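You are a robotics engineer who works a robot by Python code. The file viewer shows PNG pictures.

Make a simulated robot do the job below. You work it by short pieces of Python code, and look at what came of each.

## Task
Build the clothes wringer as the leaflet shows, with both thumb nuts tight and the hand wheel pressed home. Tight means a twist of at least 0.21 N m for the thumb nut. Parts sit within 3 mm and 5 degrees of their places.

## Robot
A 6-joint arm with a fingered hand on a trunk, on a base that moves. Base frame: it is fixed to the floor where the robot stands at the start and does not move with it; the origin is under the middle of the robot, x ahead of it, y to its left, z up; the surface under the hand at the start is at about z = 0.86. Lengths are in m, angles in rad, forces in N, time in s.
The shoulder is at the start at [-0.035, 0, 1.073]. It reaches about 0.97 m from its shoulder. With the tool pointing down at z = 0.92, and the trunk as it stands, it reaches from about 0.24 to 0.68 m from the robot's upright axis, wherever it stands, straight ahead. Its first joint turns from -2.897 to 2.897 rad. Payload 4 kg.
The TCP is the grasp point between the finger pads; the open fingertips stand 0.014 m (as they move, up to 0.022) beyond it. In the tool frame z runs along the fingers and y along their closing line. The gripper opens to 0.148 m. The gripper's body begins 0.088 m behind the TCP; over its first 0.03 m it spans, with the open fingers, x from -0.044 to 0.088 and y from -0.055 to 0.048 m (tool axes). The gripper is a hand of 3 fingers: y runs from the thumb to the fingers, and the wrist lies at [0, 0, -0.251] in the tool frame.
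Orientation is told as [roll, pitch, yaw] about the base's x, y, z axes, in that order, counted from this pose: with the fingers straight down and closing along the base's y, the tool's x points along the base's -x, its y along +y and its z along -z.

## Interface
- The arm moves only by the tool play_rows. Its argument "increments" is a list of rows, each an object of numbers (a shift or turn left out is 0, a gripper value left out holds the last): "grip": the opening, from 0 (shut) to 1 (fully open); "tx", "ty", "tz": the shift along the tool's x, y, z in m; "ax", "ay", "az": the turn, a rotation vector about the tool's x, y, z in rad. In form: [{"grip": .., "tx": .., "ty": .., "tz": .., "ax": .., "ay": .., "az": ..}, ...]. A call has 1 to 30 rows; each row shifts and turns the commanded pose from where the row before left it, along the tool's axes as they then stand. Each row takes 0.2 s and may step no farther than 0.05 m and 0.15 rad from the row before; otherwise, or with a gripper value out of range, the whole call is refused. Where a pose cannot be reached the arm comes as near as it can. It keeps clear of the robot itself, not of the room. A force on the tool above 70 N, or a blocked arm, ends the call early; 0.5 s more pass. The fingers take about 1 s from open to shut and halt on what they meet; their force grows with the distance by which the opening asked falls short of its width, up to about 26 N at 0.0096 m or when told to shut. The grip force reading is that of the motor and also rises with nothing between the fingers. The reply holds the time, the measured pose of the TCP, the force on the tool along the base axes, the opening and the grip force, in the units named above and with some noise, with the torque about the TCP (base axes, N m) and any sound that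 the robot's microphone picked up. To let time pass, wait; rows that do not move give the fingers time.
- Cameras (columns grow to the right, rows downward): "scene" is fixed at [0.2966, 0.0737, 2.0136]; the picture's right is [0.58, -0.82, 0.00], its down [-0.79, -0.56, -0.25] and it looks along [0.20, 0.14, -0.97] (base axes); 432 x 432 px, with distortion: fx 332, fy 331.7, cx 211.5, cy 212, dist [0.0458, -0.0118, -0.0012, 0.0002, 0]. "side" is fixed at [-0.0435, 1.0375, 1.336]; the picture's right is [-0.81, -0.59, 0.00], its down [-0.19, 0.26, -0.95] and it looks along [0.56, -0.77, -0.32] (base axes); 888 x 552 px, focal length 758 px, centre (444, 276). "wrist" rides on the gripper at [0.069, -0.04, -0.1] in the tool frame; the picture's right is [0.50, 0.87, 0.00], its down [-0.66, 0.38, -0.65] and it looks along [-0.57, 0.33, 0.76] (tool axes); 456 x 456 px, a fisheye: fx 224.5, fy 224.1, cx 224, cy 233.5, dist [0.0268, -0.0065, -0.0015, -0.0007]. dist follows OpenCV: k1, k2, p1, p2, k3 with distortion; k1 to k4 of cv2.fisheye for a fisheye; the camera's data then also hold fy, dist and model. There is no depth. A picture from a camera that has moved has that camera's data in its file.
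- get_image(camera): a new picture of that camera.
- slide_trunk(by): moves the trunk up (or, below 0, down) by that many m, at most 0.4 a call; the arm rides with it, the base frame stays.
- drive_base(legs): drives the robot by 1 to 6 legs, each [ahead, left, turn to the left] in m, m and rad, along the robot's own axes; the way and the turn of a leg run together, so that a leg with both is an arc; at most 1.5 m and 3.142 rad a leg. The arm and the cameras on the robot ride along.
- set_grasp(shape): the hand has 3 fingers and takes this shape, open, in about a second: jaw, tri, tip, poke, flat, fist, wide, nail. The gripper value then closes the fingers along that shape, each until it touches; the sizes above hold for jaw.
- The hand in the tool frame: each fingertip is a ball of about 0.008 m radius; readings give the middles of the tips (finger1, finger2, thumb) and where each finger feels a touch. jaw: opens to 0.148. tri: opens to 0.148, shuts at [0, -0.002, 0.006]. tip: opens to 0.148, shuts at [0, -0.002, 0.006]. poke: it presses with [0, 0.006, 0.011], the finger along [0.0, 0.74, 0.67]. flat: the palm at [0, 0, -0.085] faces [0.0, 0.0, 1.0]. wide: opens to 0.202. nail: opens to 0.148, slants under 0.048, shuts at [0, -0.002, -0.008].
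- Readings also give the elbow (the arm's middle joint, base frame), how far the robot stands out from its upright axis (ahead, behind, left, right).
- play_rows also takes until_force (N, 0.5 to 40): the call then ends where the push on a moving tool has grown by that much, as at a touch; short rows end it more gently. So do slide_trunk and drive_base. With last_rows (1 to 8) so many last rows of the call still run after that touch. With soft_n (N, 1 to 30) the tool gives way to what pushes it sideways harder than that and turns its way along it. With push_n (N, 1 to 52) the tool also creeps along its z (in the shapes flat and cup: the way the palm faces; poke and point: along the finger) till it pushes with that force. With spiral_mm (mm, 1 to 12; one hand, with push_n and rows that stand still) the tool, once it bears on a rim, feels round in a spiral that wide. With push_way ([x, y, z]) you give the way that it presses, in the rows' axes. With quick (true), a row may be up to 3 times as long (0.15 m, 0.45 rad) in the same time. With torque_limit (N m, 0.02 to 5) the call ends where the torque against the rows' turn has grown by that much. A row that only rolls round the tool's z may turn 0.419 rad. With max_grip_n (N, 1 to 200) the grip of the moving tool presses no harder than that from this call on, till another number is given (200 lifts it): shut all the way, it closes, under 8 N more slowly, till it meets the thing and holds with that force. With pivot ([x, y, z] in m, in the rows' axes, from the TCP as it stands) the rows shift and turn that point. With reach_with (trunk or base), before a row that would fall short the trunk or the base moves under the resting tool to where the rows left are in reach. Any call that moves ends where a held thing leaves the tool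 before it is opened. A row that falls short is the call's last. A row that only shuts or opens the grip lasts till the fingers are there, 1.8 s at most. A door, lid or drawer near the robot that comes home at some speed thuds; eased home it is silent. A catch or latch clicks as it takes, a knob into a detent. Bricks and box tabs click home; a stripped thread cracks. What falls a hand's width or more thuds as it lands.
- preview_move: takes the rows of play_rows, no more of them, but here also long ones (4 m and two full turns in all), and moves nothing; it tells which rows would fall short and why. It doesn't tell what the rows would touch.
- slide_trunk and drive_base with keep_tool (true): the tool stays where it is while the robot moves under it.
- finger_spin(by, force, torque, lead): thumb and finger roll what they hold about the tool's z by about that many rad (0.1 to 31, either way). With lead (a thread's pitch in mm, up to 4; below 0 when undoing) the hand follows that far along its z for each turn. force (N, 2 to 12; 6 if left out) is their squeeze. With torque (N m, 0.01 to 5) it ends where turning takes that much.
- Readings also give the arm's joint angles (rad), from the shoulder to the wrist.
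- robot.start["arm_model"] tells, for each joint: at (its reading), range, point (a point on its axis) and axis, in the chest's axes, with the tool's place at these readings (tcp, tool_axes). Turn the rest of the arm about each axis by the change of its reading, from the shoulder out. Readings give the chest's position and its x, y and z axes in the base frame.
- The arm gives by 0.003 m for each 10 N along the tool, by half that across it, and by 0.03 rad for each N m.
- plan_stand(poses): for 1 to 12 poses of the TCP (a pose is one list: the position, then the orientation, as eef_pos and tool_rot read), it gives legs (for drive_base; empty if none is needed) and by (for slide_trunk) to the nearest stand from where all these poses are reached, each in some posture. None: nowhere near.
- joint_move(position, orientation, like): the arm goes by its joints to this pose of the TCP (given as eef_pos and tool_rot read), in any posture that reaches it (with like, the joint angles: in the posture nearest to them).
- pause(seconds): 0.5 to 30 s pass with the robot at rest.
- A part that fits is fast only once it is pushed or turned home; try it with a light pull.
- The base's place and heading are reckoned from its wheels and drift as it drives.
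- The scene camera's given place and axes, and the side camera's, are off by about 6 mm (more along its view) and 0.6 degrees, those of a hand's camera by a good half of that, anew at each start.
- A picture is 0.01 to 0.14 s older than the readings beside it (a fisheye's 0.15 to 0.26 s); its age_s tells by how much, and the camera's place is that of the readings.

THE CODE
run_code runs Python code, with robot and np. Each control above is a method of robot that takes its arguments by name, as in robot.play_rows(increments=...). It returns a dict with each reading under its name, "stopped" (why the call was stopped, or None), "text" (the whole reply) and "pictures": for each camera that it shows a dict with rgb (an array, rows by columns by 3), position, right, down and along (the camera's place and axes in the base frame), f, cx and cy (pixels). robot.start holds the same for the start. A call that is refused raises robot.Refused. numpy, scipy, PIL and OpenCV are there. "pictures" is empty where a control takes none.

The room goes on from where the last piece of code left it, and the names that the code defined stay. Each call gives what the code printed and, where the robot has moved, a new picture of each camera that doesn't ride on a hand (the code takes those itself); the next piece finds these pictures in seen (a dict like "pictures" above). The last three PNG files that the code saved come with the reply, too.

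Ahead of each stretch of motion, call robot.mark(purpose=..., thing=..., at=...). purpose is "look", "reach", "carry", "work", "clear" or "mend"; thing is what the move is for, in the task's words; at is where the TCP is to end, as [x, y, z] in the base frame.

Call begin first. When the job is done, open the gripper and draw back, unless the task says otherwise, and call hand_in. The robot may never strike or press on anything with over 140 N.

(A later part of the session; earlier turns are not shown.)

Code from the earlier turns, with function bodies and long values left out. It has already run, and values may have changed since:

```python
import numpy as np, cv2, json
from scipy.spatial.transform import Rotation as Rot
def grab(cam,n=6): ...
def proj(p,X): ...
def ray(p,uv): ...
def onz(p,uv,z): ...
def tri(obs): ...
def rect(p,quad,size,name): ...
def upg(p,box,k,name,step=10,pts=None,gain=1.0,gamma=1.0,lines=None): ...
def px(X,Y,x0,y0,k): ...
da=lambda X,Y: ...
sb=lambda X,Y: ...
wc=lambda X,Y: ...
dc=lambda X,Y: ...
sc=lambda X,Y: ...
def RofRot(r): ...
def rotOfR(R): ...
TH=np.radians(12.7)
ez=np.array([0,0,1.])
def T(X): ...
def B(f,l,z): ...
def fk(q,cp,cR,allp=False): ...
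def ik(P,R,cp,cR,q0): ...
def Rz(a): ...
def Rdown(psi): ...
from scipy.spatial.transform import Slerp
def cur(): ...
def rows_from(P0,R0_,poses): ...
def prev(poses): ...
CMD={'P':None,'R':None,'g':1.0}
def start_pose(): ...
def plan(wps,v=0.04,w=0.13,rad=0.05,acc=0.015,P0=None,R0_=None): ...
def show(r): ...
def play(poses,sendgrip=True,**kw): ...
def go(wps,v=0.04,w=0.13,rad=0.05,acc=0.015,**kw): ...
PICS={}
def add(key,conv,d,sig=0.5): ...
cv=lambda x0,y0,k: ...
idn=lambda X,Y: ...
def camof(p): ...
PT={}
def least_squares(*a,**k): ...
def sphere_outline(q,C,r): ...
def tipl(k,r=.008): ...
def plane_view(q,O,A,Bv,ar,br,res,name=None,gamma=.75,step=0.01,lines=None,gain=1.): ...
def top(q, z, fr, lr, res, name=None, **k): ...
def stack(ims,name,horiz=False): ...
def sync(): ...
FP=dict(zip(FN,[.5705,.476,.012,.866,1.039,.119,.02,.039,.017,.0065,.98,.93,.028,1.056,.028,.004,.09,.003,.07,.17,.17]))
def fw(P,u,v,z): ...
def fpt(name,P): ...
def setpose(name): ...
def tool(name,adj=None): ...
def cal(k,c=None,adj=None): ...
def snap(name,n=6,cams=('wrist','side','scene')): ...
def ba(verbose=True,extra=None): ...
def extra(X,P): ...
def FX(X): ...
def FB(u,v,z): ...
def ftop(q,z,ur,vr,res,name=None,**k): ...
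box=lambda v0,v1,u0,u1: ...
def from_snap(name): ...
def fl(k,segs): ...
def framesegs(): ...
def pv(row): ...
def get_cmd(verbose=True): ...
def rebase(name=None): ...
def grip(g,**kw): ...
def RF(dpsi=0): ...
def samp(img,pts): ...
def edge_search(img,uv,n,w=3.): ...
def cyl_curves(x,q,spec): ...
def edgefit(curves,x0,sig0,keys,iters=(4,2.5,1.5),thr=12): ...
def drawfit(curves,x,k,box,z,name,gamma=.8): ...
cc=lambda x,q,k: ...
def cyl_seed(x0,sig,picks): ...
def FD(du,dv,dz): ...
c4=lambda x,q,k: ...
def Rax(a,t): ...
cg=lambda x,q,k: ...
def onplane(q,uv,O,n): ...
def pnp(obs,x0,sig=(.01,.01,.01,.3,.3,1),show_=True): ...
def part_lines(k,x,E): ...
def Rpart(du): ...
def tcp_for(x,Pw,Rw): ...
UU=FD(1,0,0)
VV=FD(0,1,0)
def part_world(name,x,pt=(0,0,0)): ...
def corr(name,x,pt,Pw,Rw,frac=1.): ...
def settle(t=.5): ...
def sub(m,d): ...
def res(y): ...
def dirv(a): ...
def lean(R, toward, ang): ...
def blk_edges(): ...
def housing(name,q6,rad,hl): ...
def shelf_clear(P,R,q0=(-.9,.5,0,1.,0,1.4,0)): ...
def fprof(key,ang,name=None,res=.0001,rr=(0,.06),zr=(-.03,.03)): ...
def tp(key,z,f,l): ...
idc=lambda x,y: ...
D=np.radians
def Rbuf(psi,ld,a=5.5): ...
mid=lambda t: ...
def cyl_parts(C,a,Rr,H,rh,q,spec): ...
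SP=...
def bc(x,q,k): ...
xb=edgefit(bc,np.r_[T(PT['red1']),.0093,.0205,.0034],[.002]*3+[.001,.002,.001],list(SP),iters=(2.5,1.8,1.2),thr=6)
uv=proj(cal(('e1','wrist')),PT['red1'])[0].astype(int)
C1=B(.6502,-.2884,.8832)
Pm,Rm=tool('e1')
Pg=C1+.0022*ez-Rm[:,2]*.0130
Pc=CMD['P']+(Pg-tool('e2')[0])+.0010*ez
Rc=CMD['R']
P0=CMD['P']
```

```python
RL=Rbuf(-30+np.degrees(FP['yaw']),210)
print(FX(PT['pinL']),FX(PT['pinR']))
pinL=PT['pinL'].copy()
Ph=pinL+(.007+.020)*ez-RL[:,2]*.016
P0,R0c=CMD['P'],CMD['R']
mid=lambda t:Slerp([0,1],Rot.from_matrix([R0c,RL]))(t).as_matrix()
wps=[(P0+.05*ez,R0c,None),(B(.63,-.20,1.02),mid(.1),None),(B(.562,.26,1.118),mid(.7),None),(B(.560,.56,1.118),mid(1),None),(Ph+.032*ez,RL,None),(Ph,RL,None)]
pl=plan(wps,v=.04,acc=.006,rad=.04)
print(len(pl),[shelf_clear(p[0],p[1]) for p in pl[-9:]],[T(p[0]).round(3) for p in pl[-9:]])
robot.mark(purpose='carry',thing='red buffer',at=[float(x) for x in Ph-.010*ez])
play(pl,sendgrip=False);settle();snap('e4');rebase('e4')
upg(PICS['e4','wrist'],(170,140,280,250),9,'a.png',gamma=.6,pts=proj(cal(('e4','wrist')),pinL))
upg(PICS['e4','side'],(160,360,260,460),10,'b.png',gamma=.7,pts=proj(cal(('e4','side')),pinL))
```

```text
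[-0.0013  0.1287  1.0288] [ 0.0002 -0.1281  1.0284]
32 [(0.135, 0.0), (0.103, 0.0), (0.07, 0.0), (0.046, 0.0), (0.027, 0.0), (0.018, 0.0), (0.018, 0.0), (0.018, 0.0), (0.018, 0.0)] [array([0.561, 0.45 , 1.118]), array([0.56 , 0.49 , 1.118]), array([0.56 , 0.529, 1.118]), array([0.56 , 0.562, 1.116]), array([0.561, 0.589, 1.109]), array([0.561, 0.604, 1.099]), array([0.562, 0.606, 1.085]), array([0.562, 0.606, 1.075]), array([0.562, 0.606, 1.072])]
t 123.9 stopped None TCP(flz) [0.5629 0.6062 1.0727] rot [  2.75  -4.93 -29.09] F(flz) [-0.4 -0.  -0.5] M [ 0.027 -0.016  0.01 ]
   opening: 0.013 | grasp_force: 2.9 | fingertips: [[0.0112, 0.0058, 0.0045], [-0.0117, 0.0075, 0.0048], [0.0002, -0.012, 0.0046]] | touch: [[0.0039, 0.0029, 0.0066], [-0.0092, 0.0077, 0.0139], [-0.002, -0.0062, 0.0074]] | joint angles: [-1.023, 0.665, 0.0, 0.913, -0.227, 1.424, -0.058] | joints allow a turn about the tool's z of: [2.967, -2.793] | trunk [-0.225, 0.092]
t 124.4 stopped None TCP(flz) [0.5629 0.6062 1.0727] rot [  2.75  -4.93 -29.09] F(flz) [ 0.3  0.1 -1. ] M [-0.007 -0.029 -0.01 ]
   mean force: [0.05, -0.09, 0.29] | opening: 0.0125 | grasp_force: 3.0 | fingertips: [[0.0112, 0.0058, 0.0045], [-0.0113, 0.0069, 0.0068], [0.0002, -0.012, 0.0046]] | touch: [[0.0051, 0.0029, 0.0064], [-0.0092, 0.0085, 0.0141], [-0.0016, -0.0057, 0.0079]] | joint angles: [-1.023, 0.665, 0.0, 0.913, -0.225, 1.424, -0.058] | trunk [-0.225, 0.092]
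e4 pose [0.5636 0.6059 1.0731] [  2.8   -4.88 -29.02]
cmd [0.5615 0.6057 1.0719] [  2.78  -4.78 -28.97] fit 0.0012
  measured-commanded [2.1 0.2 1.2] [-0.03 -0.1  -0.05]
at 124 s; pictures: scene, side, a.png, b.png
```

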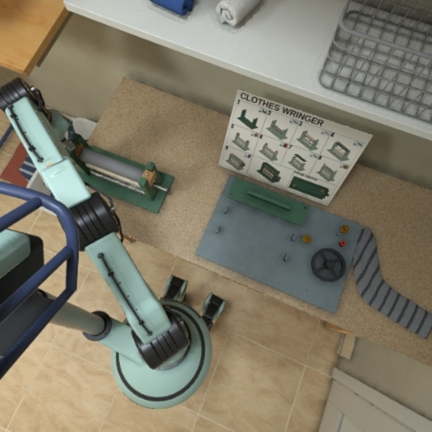

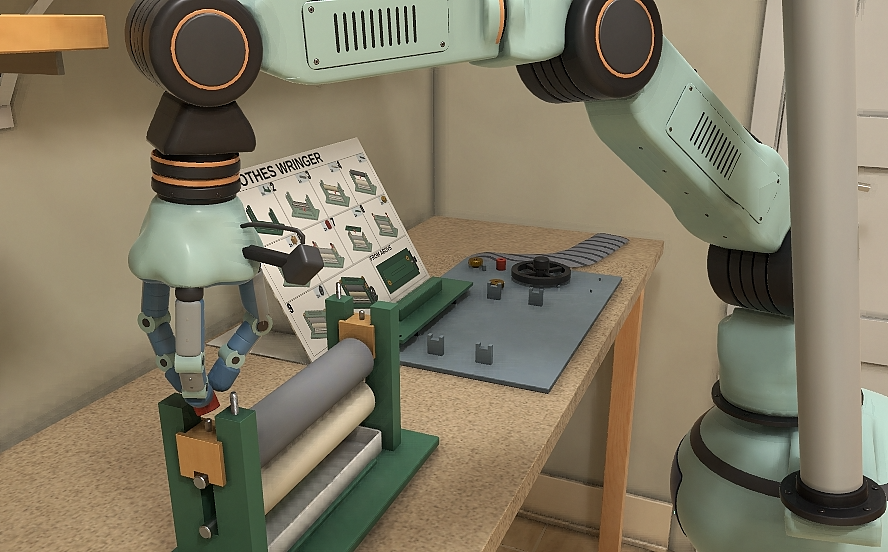

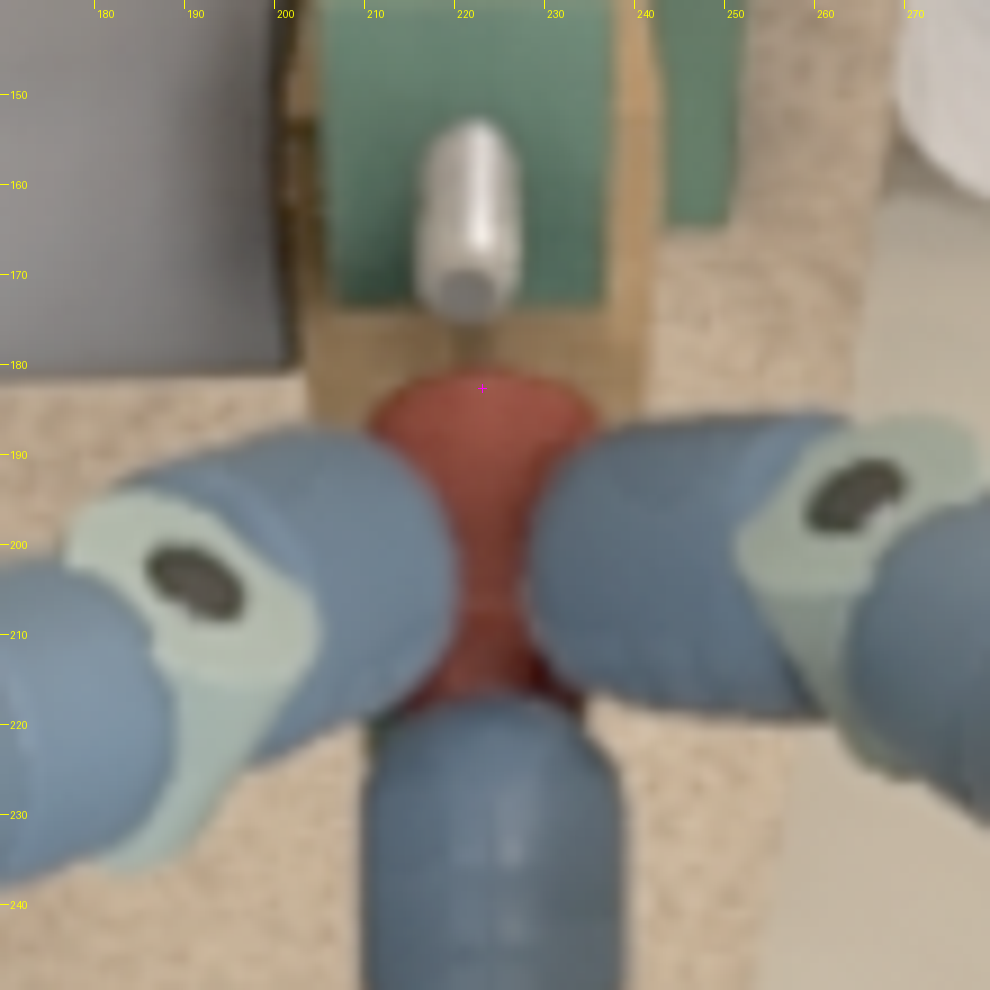

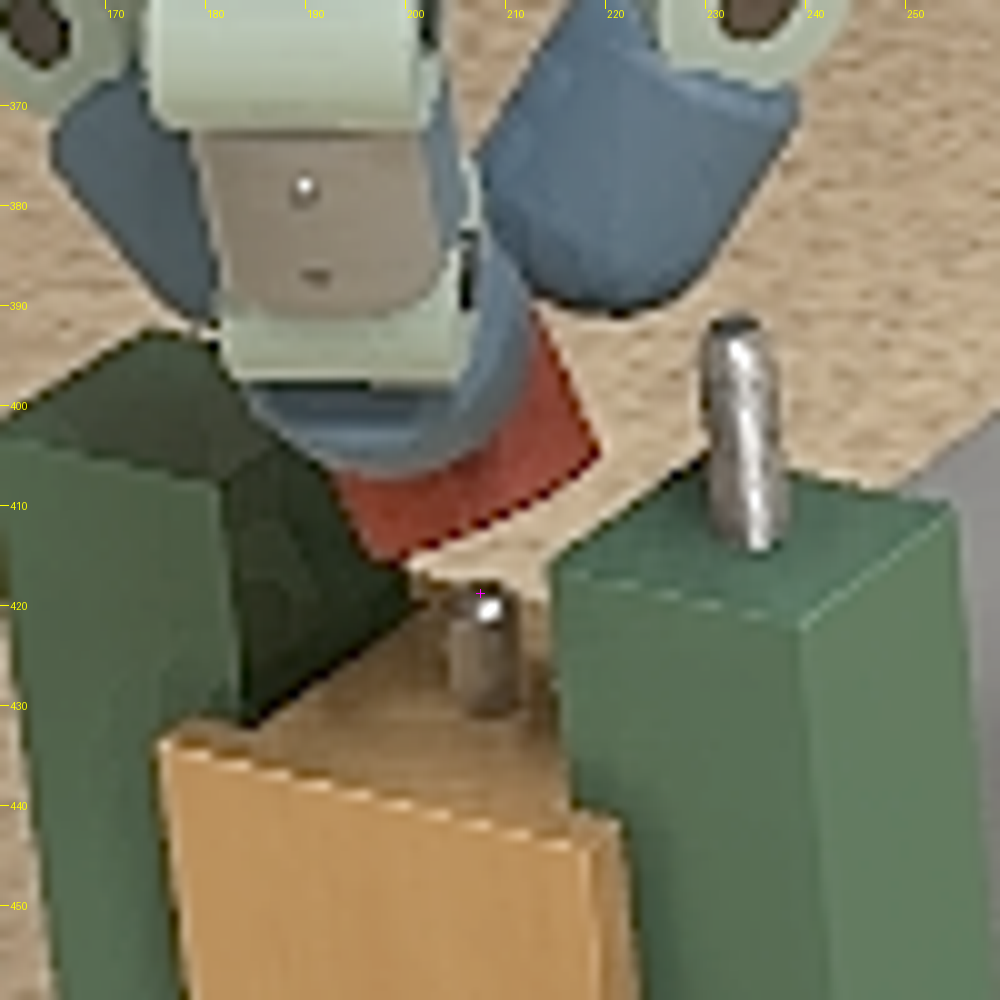

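```python
BR,BHh,Brh=.0095,.020,.0035
def baxis(x): a=ez+np.tan(x[3])*UU+np.tan(x[4])*VV;return a/np.linalg.norm(a)
def bc2(x,q,k):
    a=baxis(x);return cyl_parts(FB(*x[:3])+a*BHh,a,BR,BHh,Brh,q,SP[k])
SP={('e4','wrist'):[('bot',(-65,65))],
    ('e4','side'):[('sil',(1,.55,.95)),('sil',(-1,.65,.95)),('bot',(-70,70))]}
x0=np.array([-.003,.1287,1.040,.5,0])
xb=edgefit(bc2,x0,[.004,.004,.004,.2,.2],list(SP),iters=(4,2.5,1.5,1.2),thr=8)
print(np.degrees(xb[3:]))
SPd={k:[('top',(0,350)),('hole',(0,350)),('sil',(1,0,1)),('sil',(-1,0,1)),('bot',(-90,90))] for k in SP}
def bcd(x,q,k):
    a=baxis(x);return cyl_parts(FB(*x[:3])+a*BHh,a,BR,BHh,Brh,q,SPd[k])
drawfit(bcd,xb,('e4','wrist'),(195,165,255,235),14,'a.png',gamma=.6)
drawfit(bcd,xb,('e4','side'),(175,370,235,435),14,'b.png')
upg(PICS['e4','wrist'],(195,165,255,235),14,'c.png',gamma=.8,gain=1.5)
```

```text
fit [  -2.5  128.6 1037.8  341.8   48.1] sd [ 0.3  0.3  0.3 36.2 31.7] med 0.16
[19.5821  2.7548]
at 124 s; pictures: a.png, b.png, c.png
```

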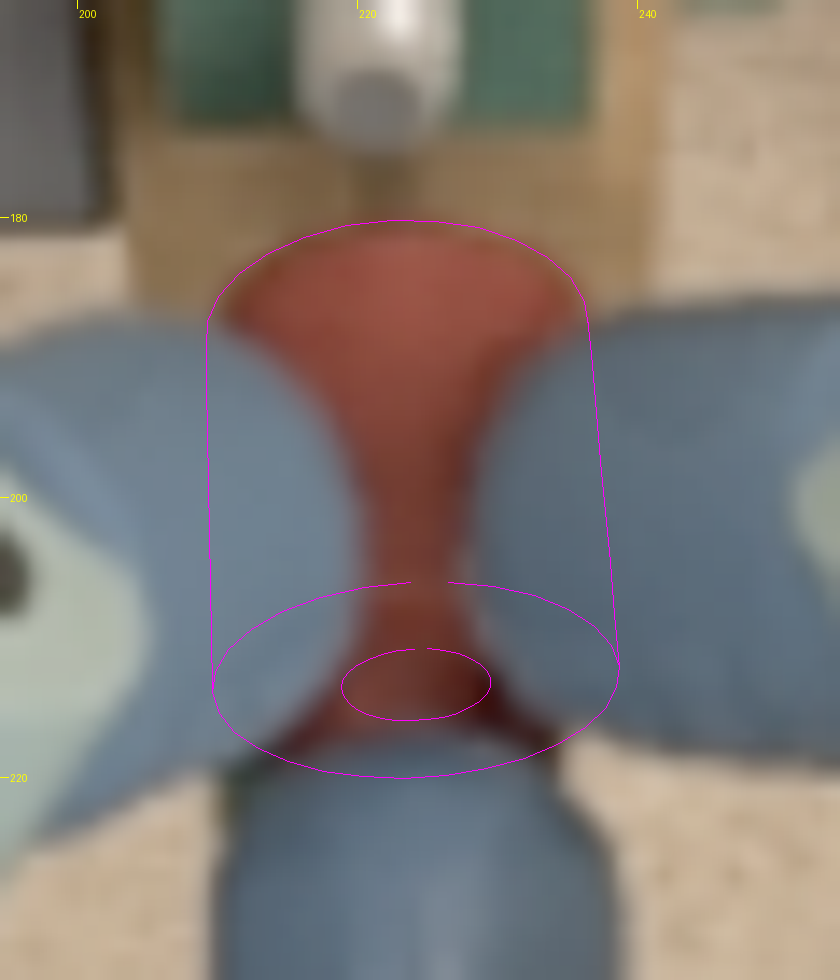

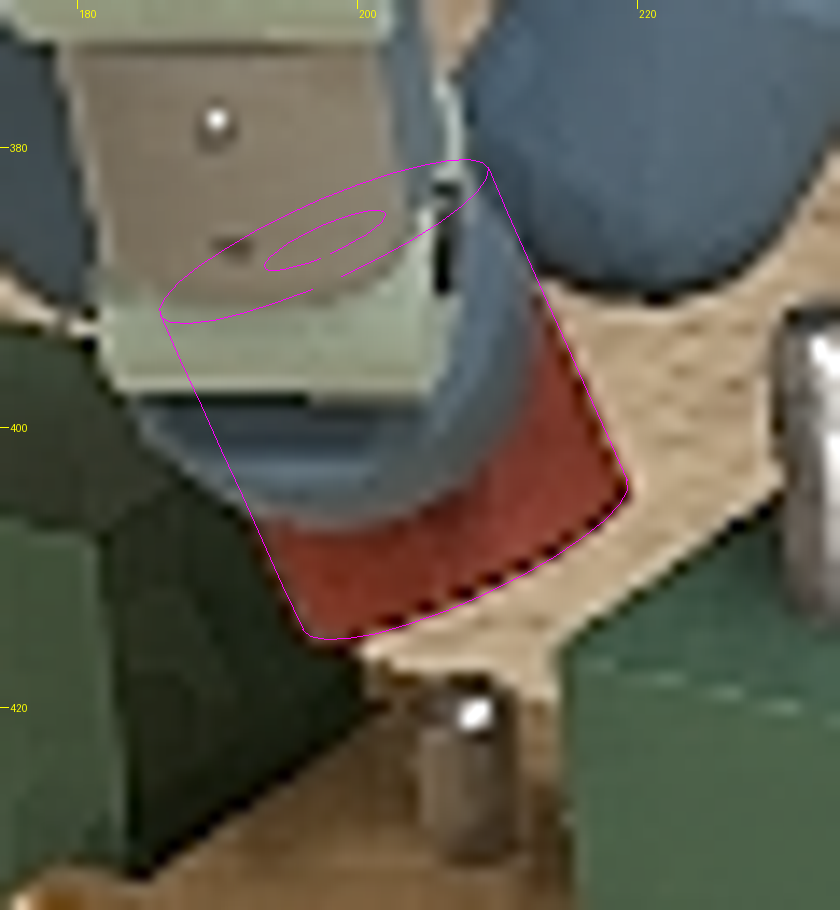

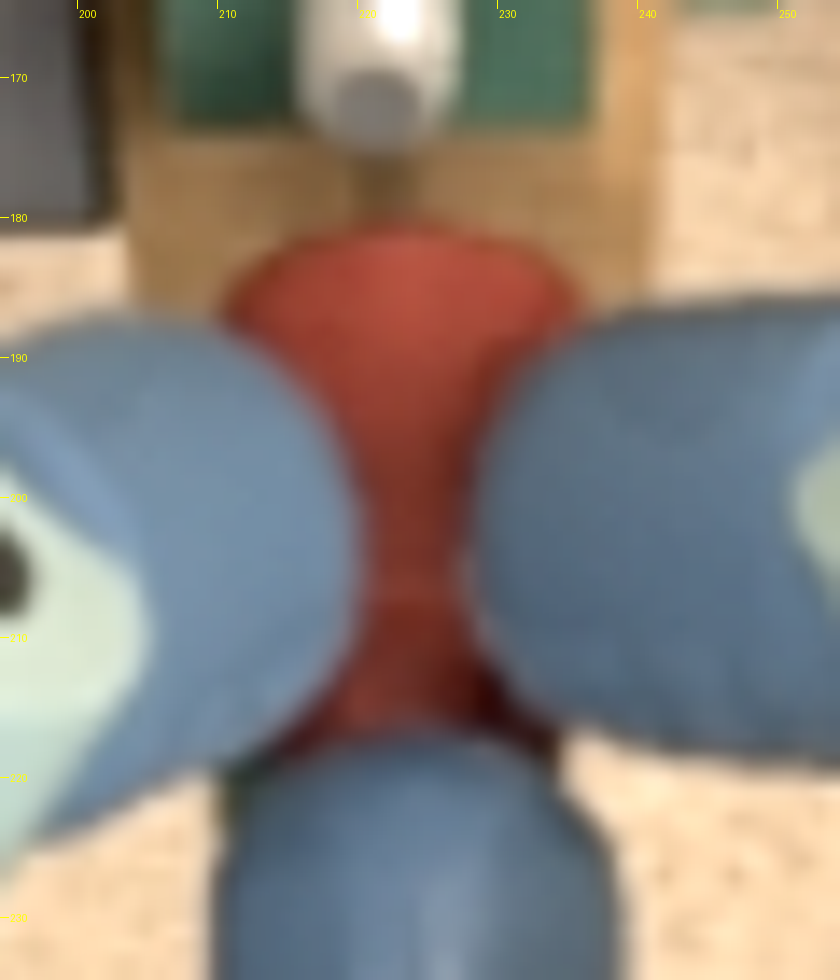

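```python
def buf_target(name,xb,Pb,tilt_u,tilt_v=0.):
    Pm,Rm=tool(name);a=baxis(xb);at=baxis([0,0,0,tilt_u,tilt_v]);ax=np.cross(a,at)
    dR=Rot.from_rotvec(ax/np.linalg.norm(ax)*np.arcsin(np.linalg.norm(ax))).as_matrix()
    return Pb+dR@(Pm-FB(*xb[:3])),dR@Rm
Pt,Rt=buf_target('e4',xb,pinL+FD(-.0003,-.0002,.0045),D(10.5),D(1.5))
print(T(Pt),np.degrees(rotOfR(Rz(-TH)@Rt)),shelf_clear(Pt,Rt))
pl=plan([(Pt,Rt,None)],v=.02,w=.065,acc=.008);print(len(pl))
play(pl,sendgrip=False);settle();snap('e5');rebase('e5')
SP={('e5','wrist'):[('bot',(-65,65))],
    ('e5','side'):[('sil',(1,.6,.95)),('sil',(-1,.7,.95)),('bot',(-70,70))]}
x0=np.r_[FX(pinL+FD(-.0003,-.0002,.0045)),D(10.5),D(1.5)]
xb5=edgefit(bc2,x0,[.004,.004,.004,.2,.05],list(SP),iters=(4,2.5,1.5,1.2),thr=8);print(np.degrees(xb5[3:]))
SPd={k:[('top',(0,350)),('hole',(0,350)),('sil',(1,0,1)),('sil',(-1,0,1)),('bot',(-90,90))] for k in SP}
drawfit(bcd,xb5,('e5','wrist'),(190,150,260,235),12,'a.png',gamma=.6)
drawfit(bcd,xb5,('e5','side'),(175,375,240,440),14,'b.png')
```

```text
[0.559  0.6051 1.0685] [  8.474  -12.1099 -29.8402] (0.061, 0.0)
5
t 125.5 stopped None TCP(flz) [0.5598 0.6064 1.0685] rot [  8.48 -11.8  -29.95] F(flz) [-0.4 -0.2  0.3] M [0.024 0.015 0.01 ]
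   opening: 0.0113 | grasp_force: 2.6 | fingertips: [[0.0112, 0.0058, 0.0045], [-0.0113, 0.0056, 0.0061], [0.0002, -0.012, 0.0046]] | touch: [[0.0046, 0.0033, 0.0066], [-0.0087, 0.0071, 0.0143], [-0.0012, -0.0066, 0.0074]] | joint angles: [-1.072, 0.564, 0.0, 1.134, -0.372, 1.223, 0.061] | joints allow a turn about the tool's z of: [2.793, -2.967] | trunk [-0.225, 0.092]
t 126.0 stopped None TCP(flz) [0.5599 0.6061 1.0686] rot [  8.48 -11.8  -29.95] F(flz) [-0.9  0.2  0.1] M [ 0.008 -0.012 -0.01 ]
   mean force: [0.12, 0.01, -0.23] | opening: 0.0113 | grasp_force: 2.5 | fingertips: [[0.0112, 0.0058, 0.0045], [-0.0113, 0.0056, 0.0061], [0.0002, -0.012, 0.0046]] | touch: [[0.0044, 0.0028, 0.0071], [-0.0087, 0.0068, 0.0144], [-0.0014, -0.0065, 0.0073]] | joint angles: [-1.072, 0.564, 0.0, 1.134, -0.372, 1.223, 0.061] | trunk [-0.225, 0.092]
e5 pose [0.5606 0.6057 1.069 ] [  8.55 -11.77 -29.95]
cmd [0.5591 0.6051 1.0683] [  8.48 -12.1  -29.82] fit 0.0008
  measured-commanded [1.4 0.6 0.7] [ 0.23  0.26 -0.11]
fit [  -0.9  128.2 1034.2  118.    81.4] sd [ 0.4  0.4  0.3 44.2 37.8] med 0.3
[6.7592 4.6645]
at 126 s; pictures: scene, side, a.png, b.png
```

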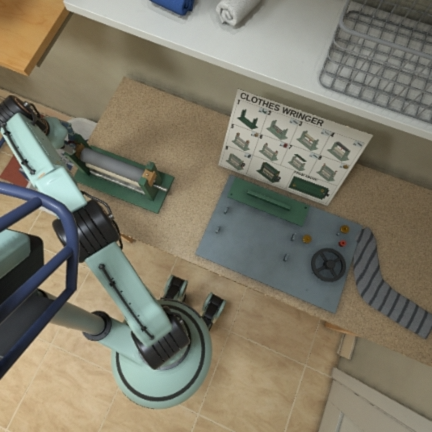

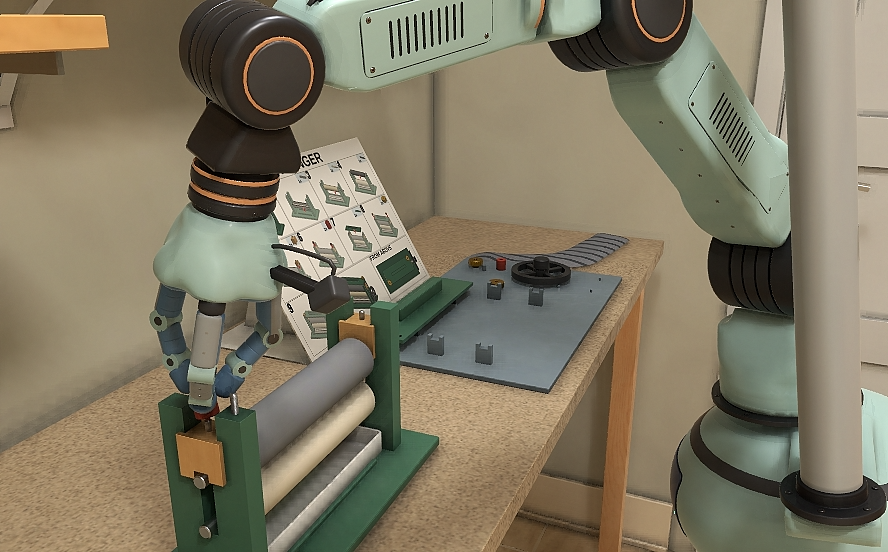

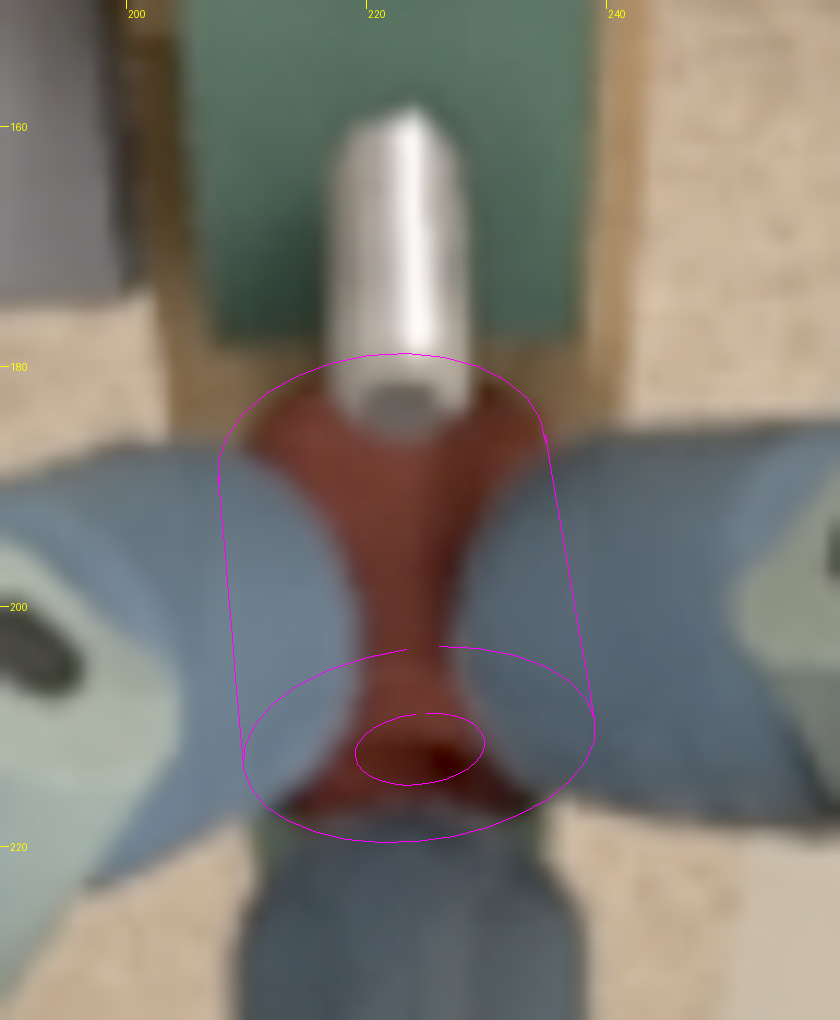

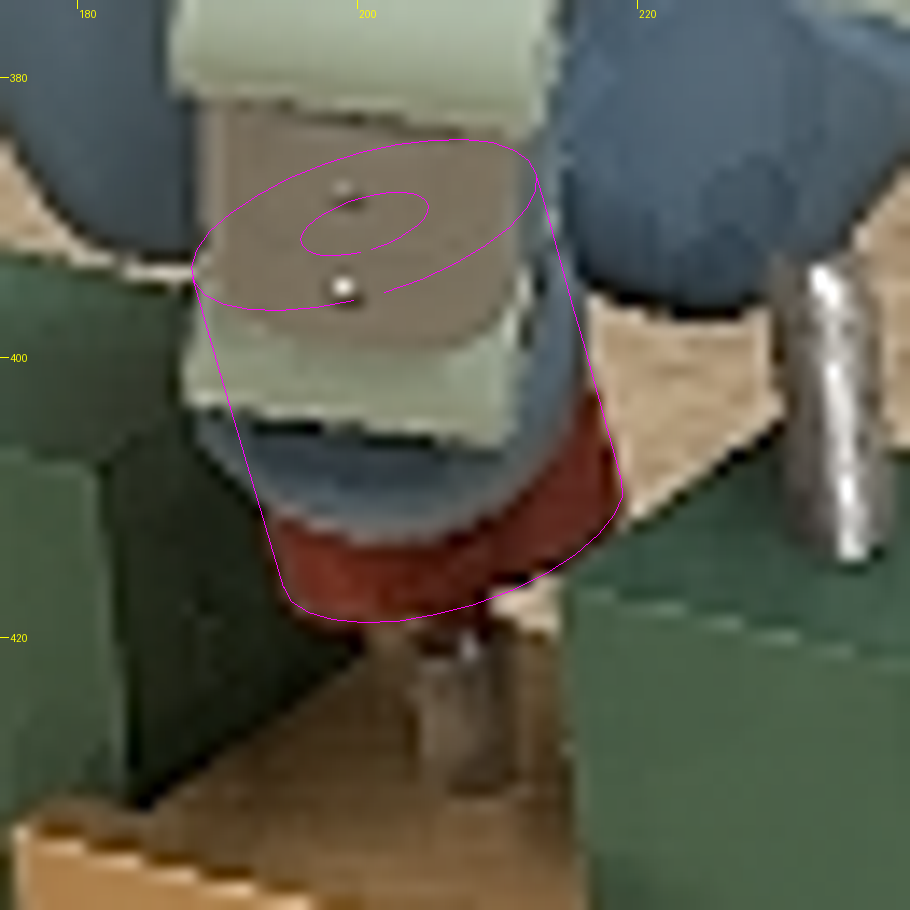

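```python
P0,Rc=CMD['P'].copy(),CMD['R'].copy()
d=FD(-.0003,.0003,-.0035)
play([(P0+d*.5,Rc,None),(P0+d,Rc,None)],sendgrip=False);settle();snap('e6');rebase('e6')
def carry(xb,n0,n1):
    P0_,R0_=tool(n0);P1,R1=tool(n1);a=R1@R0_.T@baxis(xb);return np.r_[FX(P1+R1@R0_.T@(FB(*xb[:3])-P0_)),np.arctan2(a@UU,a[2]),np.arctan2(a@VV,a[2])]
x6=carry(xb,'e4','e6');print(x6[:3]*1000,np.degrees(x6[3:]))
SPd={(('e6',c)):[('top',(0,350)),('hole',(0,350)),('sil',(1,0,1)),('sil',(-1,0,1)),('bot',(-90,90))] for c in('wrist','side')}
drawfit(bcd,x6,('e6','wrist'),(190,150,260,235),12,'a.png',gamma=.6)
drawfit(bcd,x6,('e6','side'),(175,375,240,440),14,'b.png')
upg(PICS['e6','side'],(185,395,230,440),20,'c.png',gamma=.6,pts=proj(cal(('e6','side')),[pinL+ez*k for k in(.004,.002,0,-.005,-.010)]))
```

```text
t 126.7 stopped None TCP(flz) [0.5593 0.6051 1.0652] rot [  8.37 -11.8  -29.95] F(flz) [0.4 0.1 0. ] M [-0.004 -0.02   0.04 ]
   opening: 0.0119 | grasp_force: 3.0 | fingertips: [[0.0112, 0.0058, 0.0045], [-0.0118, 0.0075, 0.0069], [0.0002, -0.012, 0.0046]] | touch: [[0.0049, 0.0035, 0.0076], [-0.0092, 0.0082, 0.0133], [-0.0017, -0.0069, 0.0067]] | joint angles: [-1.073, 0.565, 0.0, 1.145, -0.374, 1.215, 0.066] | joints allow a turn about the tool's z of: [2.793, -2.967] | trunk [-0.225, 0.092]
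t 127.2 stopped None TCP(flz) [0.5592 0.6053 1.0653] rot [  8.37 -11.8  -29.95] F(flz) [-0.  -0.2 -0.3] M [-0.044  0.031  0.   ]
   mean force: [-0.01, -0.13, -0.08] | opening: 0.0118 | grasp_force: 3.5 | fingertips: [[0.0112, 0.0058, 0.0045], [-0.0113, 0.0059, 0.0046], [0.0002, -0.012, 0.0046]] | touch: [[0.0048, 0.0019, 0.0069], [-0.0096, 0.007, 0.0147], [-0.0007, -0.0069, 0.0067]] | joint angles: [-1.073, 0.565, 0.0, 1.143, -0.374, 1.215, 0.066] | trunk [-0.225, 0.092]
e6 pose [0.5596 0.6054 1.066 ] [  8.36 -11.82 -29.91]
cmd [0.5587 0.6053 1.0644] [  8.47 -12.1  -29.83] fit 0.0006
  measured-commanded [0.9 0.  1.6] [ 0.05  0.29 -0.09]
[  -1.0796  128.8178 1030.8763] [10.8025  1.4291]
at 127 s; pictures: scene, side, a.png, b.png, c.png
```

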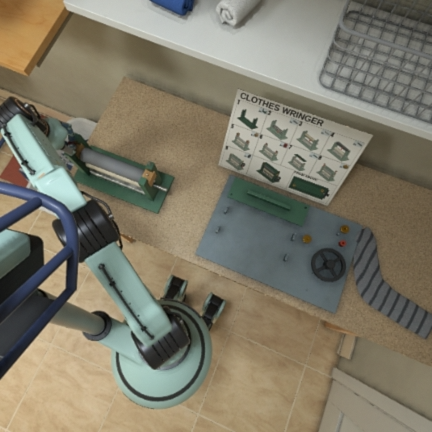

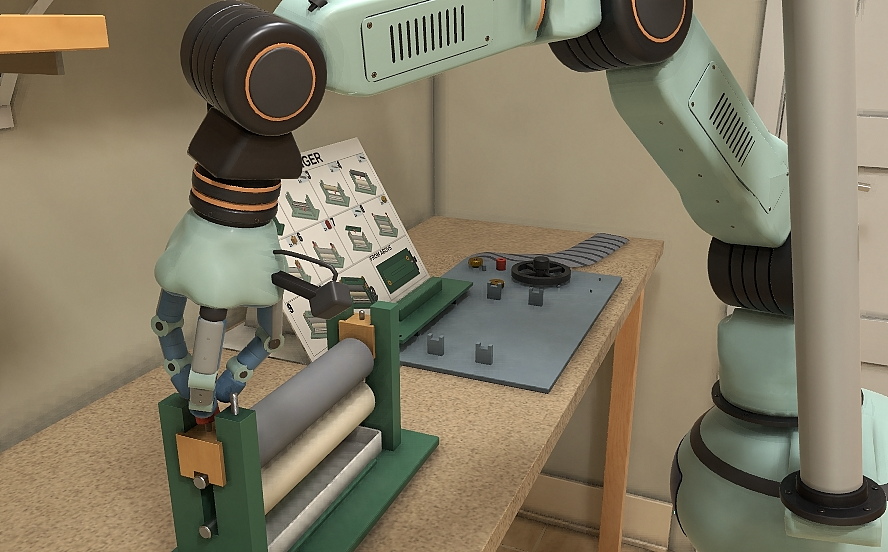

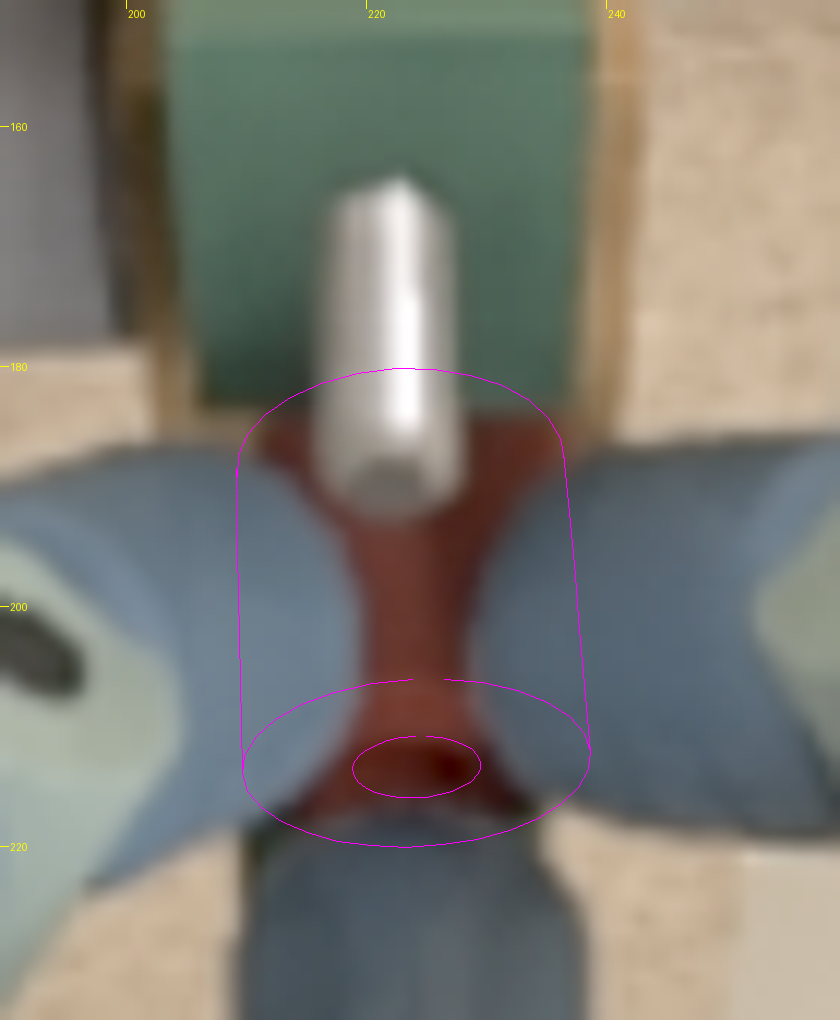

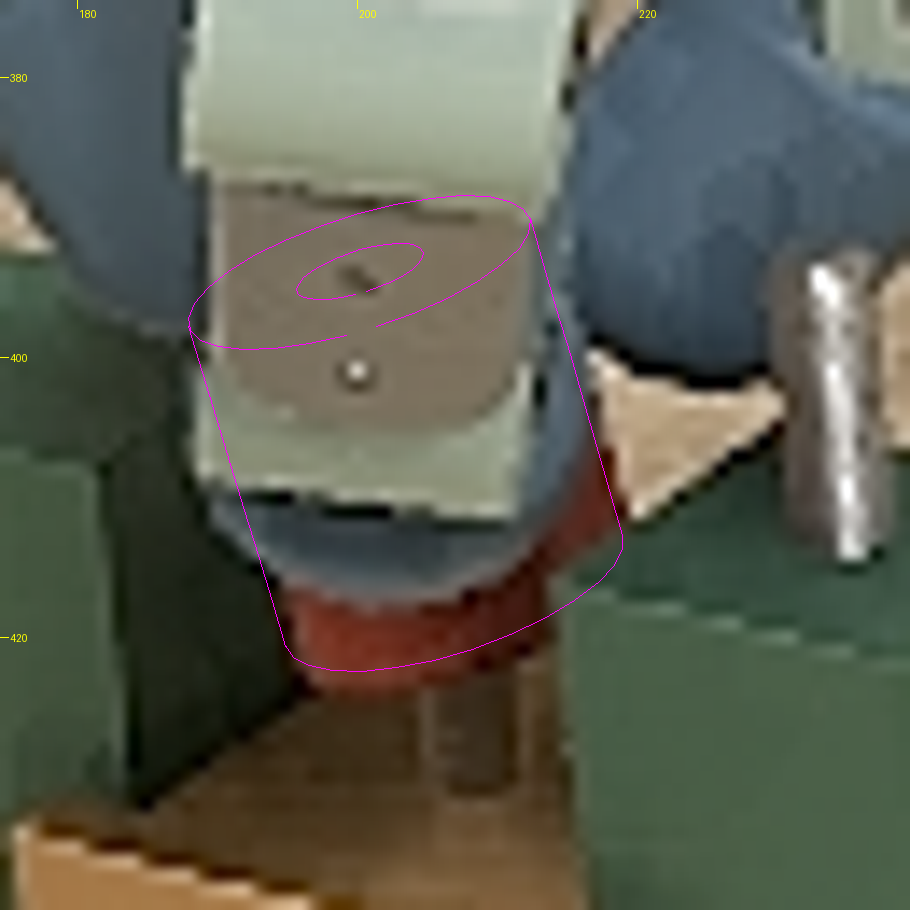

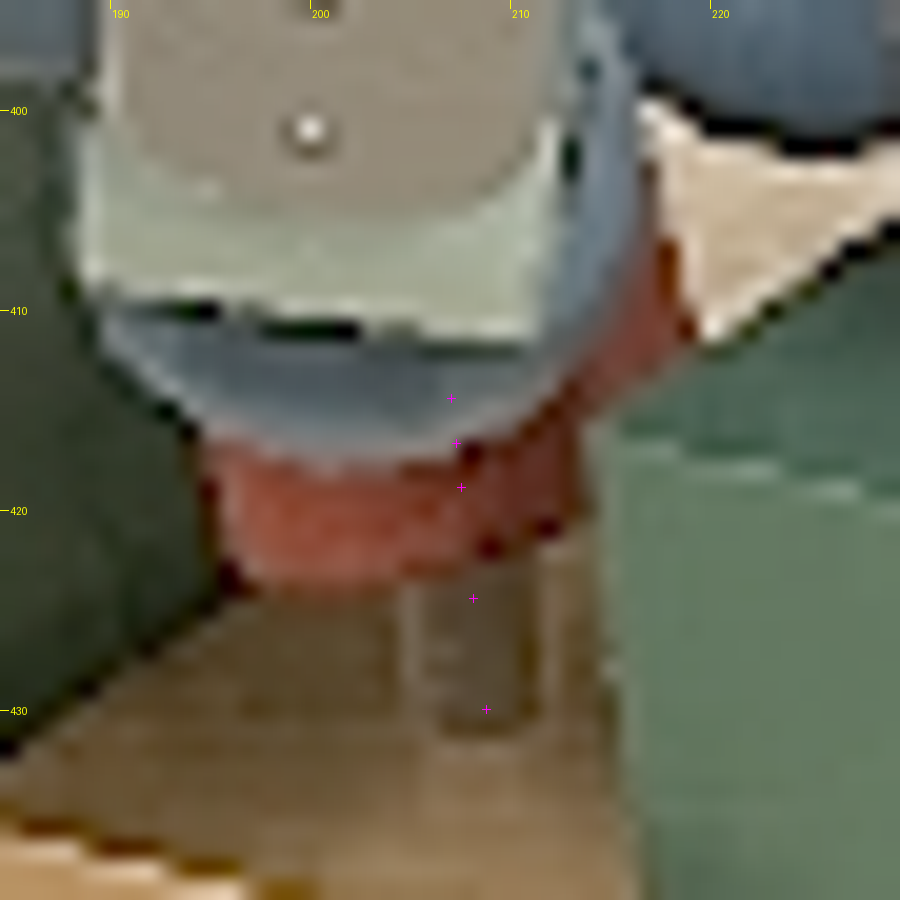

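```python
P0,Rc=CMD['P'].copy(),CMD['R'].copy()
d=FD(.0006,-.0009,0)
poses=[(P0+d,Rc,None),(P0+d-.0005*ez,Rc,None)]+[(P0+d-(.0005+.001*i)*ez,Rc,None) for i in range(1,6)]
play(poses,sendgrip=False,until_force=2.);settle();snap('e7');rebase('e7')
x7=carry(xb,'e4','e7');print(x7[:3]*1000,np.degrees(x7[3:]))
SPd={(('e7',c)):[('top',(0,350)),('hole',(0,350)),('sil',(1,0,1)),('sil',(-1,0,1)),('bot',(-90,90))] for c in('wrist','side')}
drawfit(bcd,x7,('e7','wrist'),(190,150,260,235),12,'a.png',gamma=.6)
drawfit(bcd,x7,('e7','side'),(175,375,240,440),14,'b.png')
upg(PICS['e7','side'],(185,395,230,440),20,'c.png',gamma=.6,pts=proj(cal(('e7','side')),[pinL+ez*k for k in(.004,.002,0,-.005,-.010)]))
```

```text
t 128.7 stopped stopped in row 5: the force on the tool changed by as much as was asked; the commanded pose now lies on the row's line, as far along as the tool got TCP(flz) [0.5595 0.605  1.0632] rot [  8.48 -11.8  -29.95] F(flz) [0.8 0.1 0.2] M [ 0.013 -0.034  0.   ]
   opening: 0.0124 | grasp_force: 3.6 | fingertips: [[0.0112, 0.0058, 0.0045], [-0.0113, 0.0059, 0.0046], [0.0002, -0.012, 0.0046]] | touch: [[0.0049, 0.0039, 0.0073], [-0.0088, 0.0066, 0.0122], [-0.0011, -0.0077, 0.007]] | joint angles: [-1.07, 0.564, 0.0, 1.15, -0.374, 1.21, 0.066] | joints allow a turn about the tool's z of: [2.793, -2.967] | stopped in row 5: the force on the tool changed by as much as was asked; the commanded pose now lies on the row's line, as far along as the tool got | trunk [-0.225, 0.092]
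t 129.2 stopped None TCP(flz) [0.5595 0.6051 1.0632] rot [  8.48 -11.8  -29.95] F(flz) [ 1.4 -0.1  0.7] M [ 0.01  -0.002  0.   ]
   mean force: [0.31, -0.22, 0.5] | opening: 0.0124 | grasp_force: 3.1 | fingertips: [[0.0112, 0.0058, 0.0045], [-0.0113, 0.0059, 0.0046], [0.0002, -0.012, 0.0046]] | touch: [[0.005, 0.0033, 0.0075], [-0.0086, 0.0056, 0.0133], [-0.0012, -0.0075, 0.007]] | joint angles: [-1.07, 0.564, 0.0, 1.15, -0.374, 1.21, 0.066] | trunk [-0.225, 0.092]
e7 pose [0.5604 0.6048 1.0638] [  8.44 -11.85 -29.88]
cmd [0.5595 0.6043 1.0634] [  8.46 -12.1  -29.83] fit 0.0007
  measured-commanded [0.9 0.5 0.3] [ 0.11  0.23 -0.05]
[  -0.2835  128.2591 1028.5877] [10.7407  1.388 ]
at 129 s; pictures: scene, side, a.png, b.png, c.png
```

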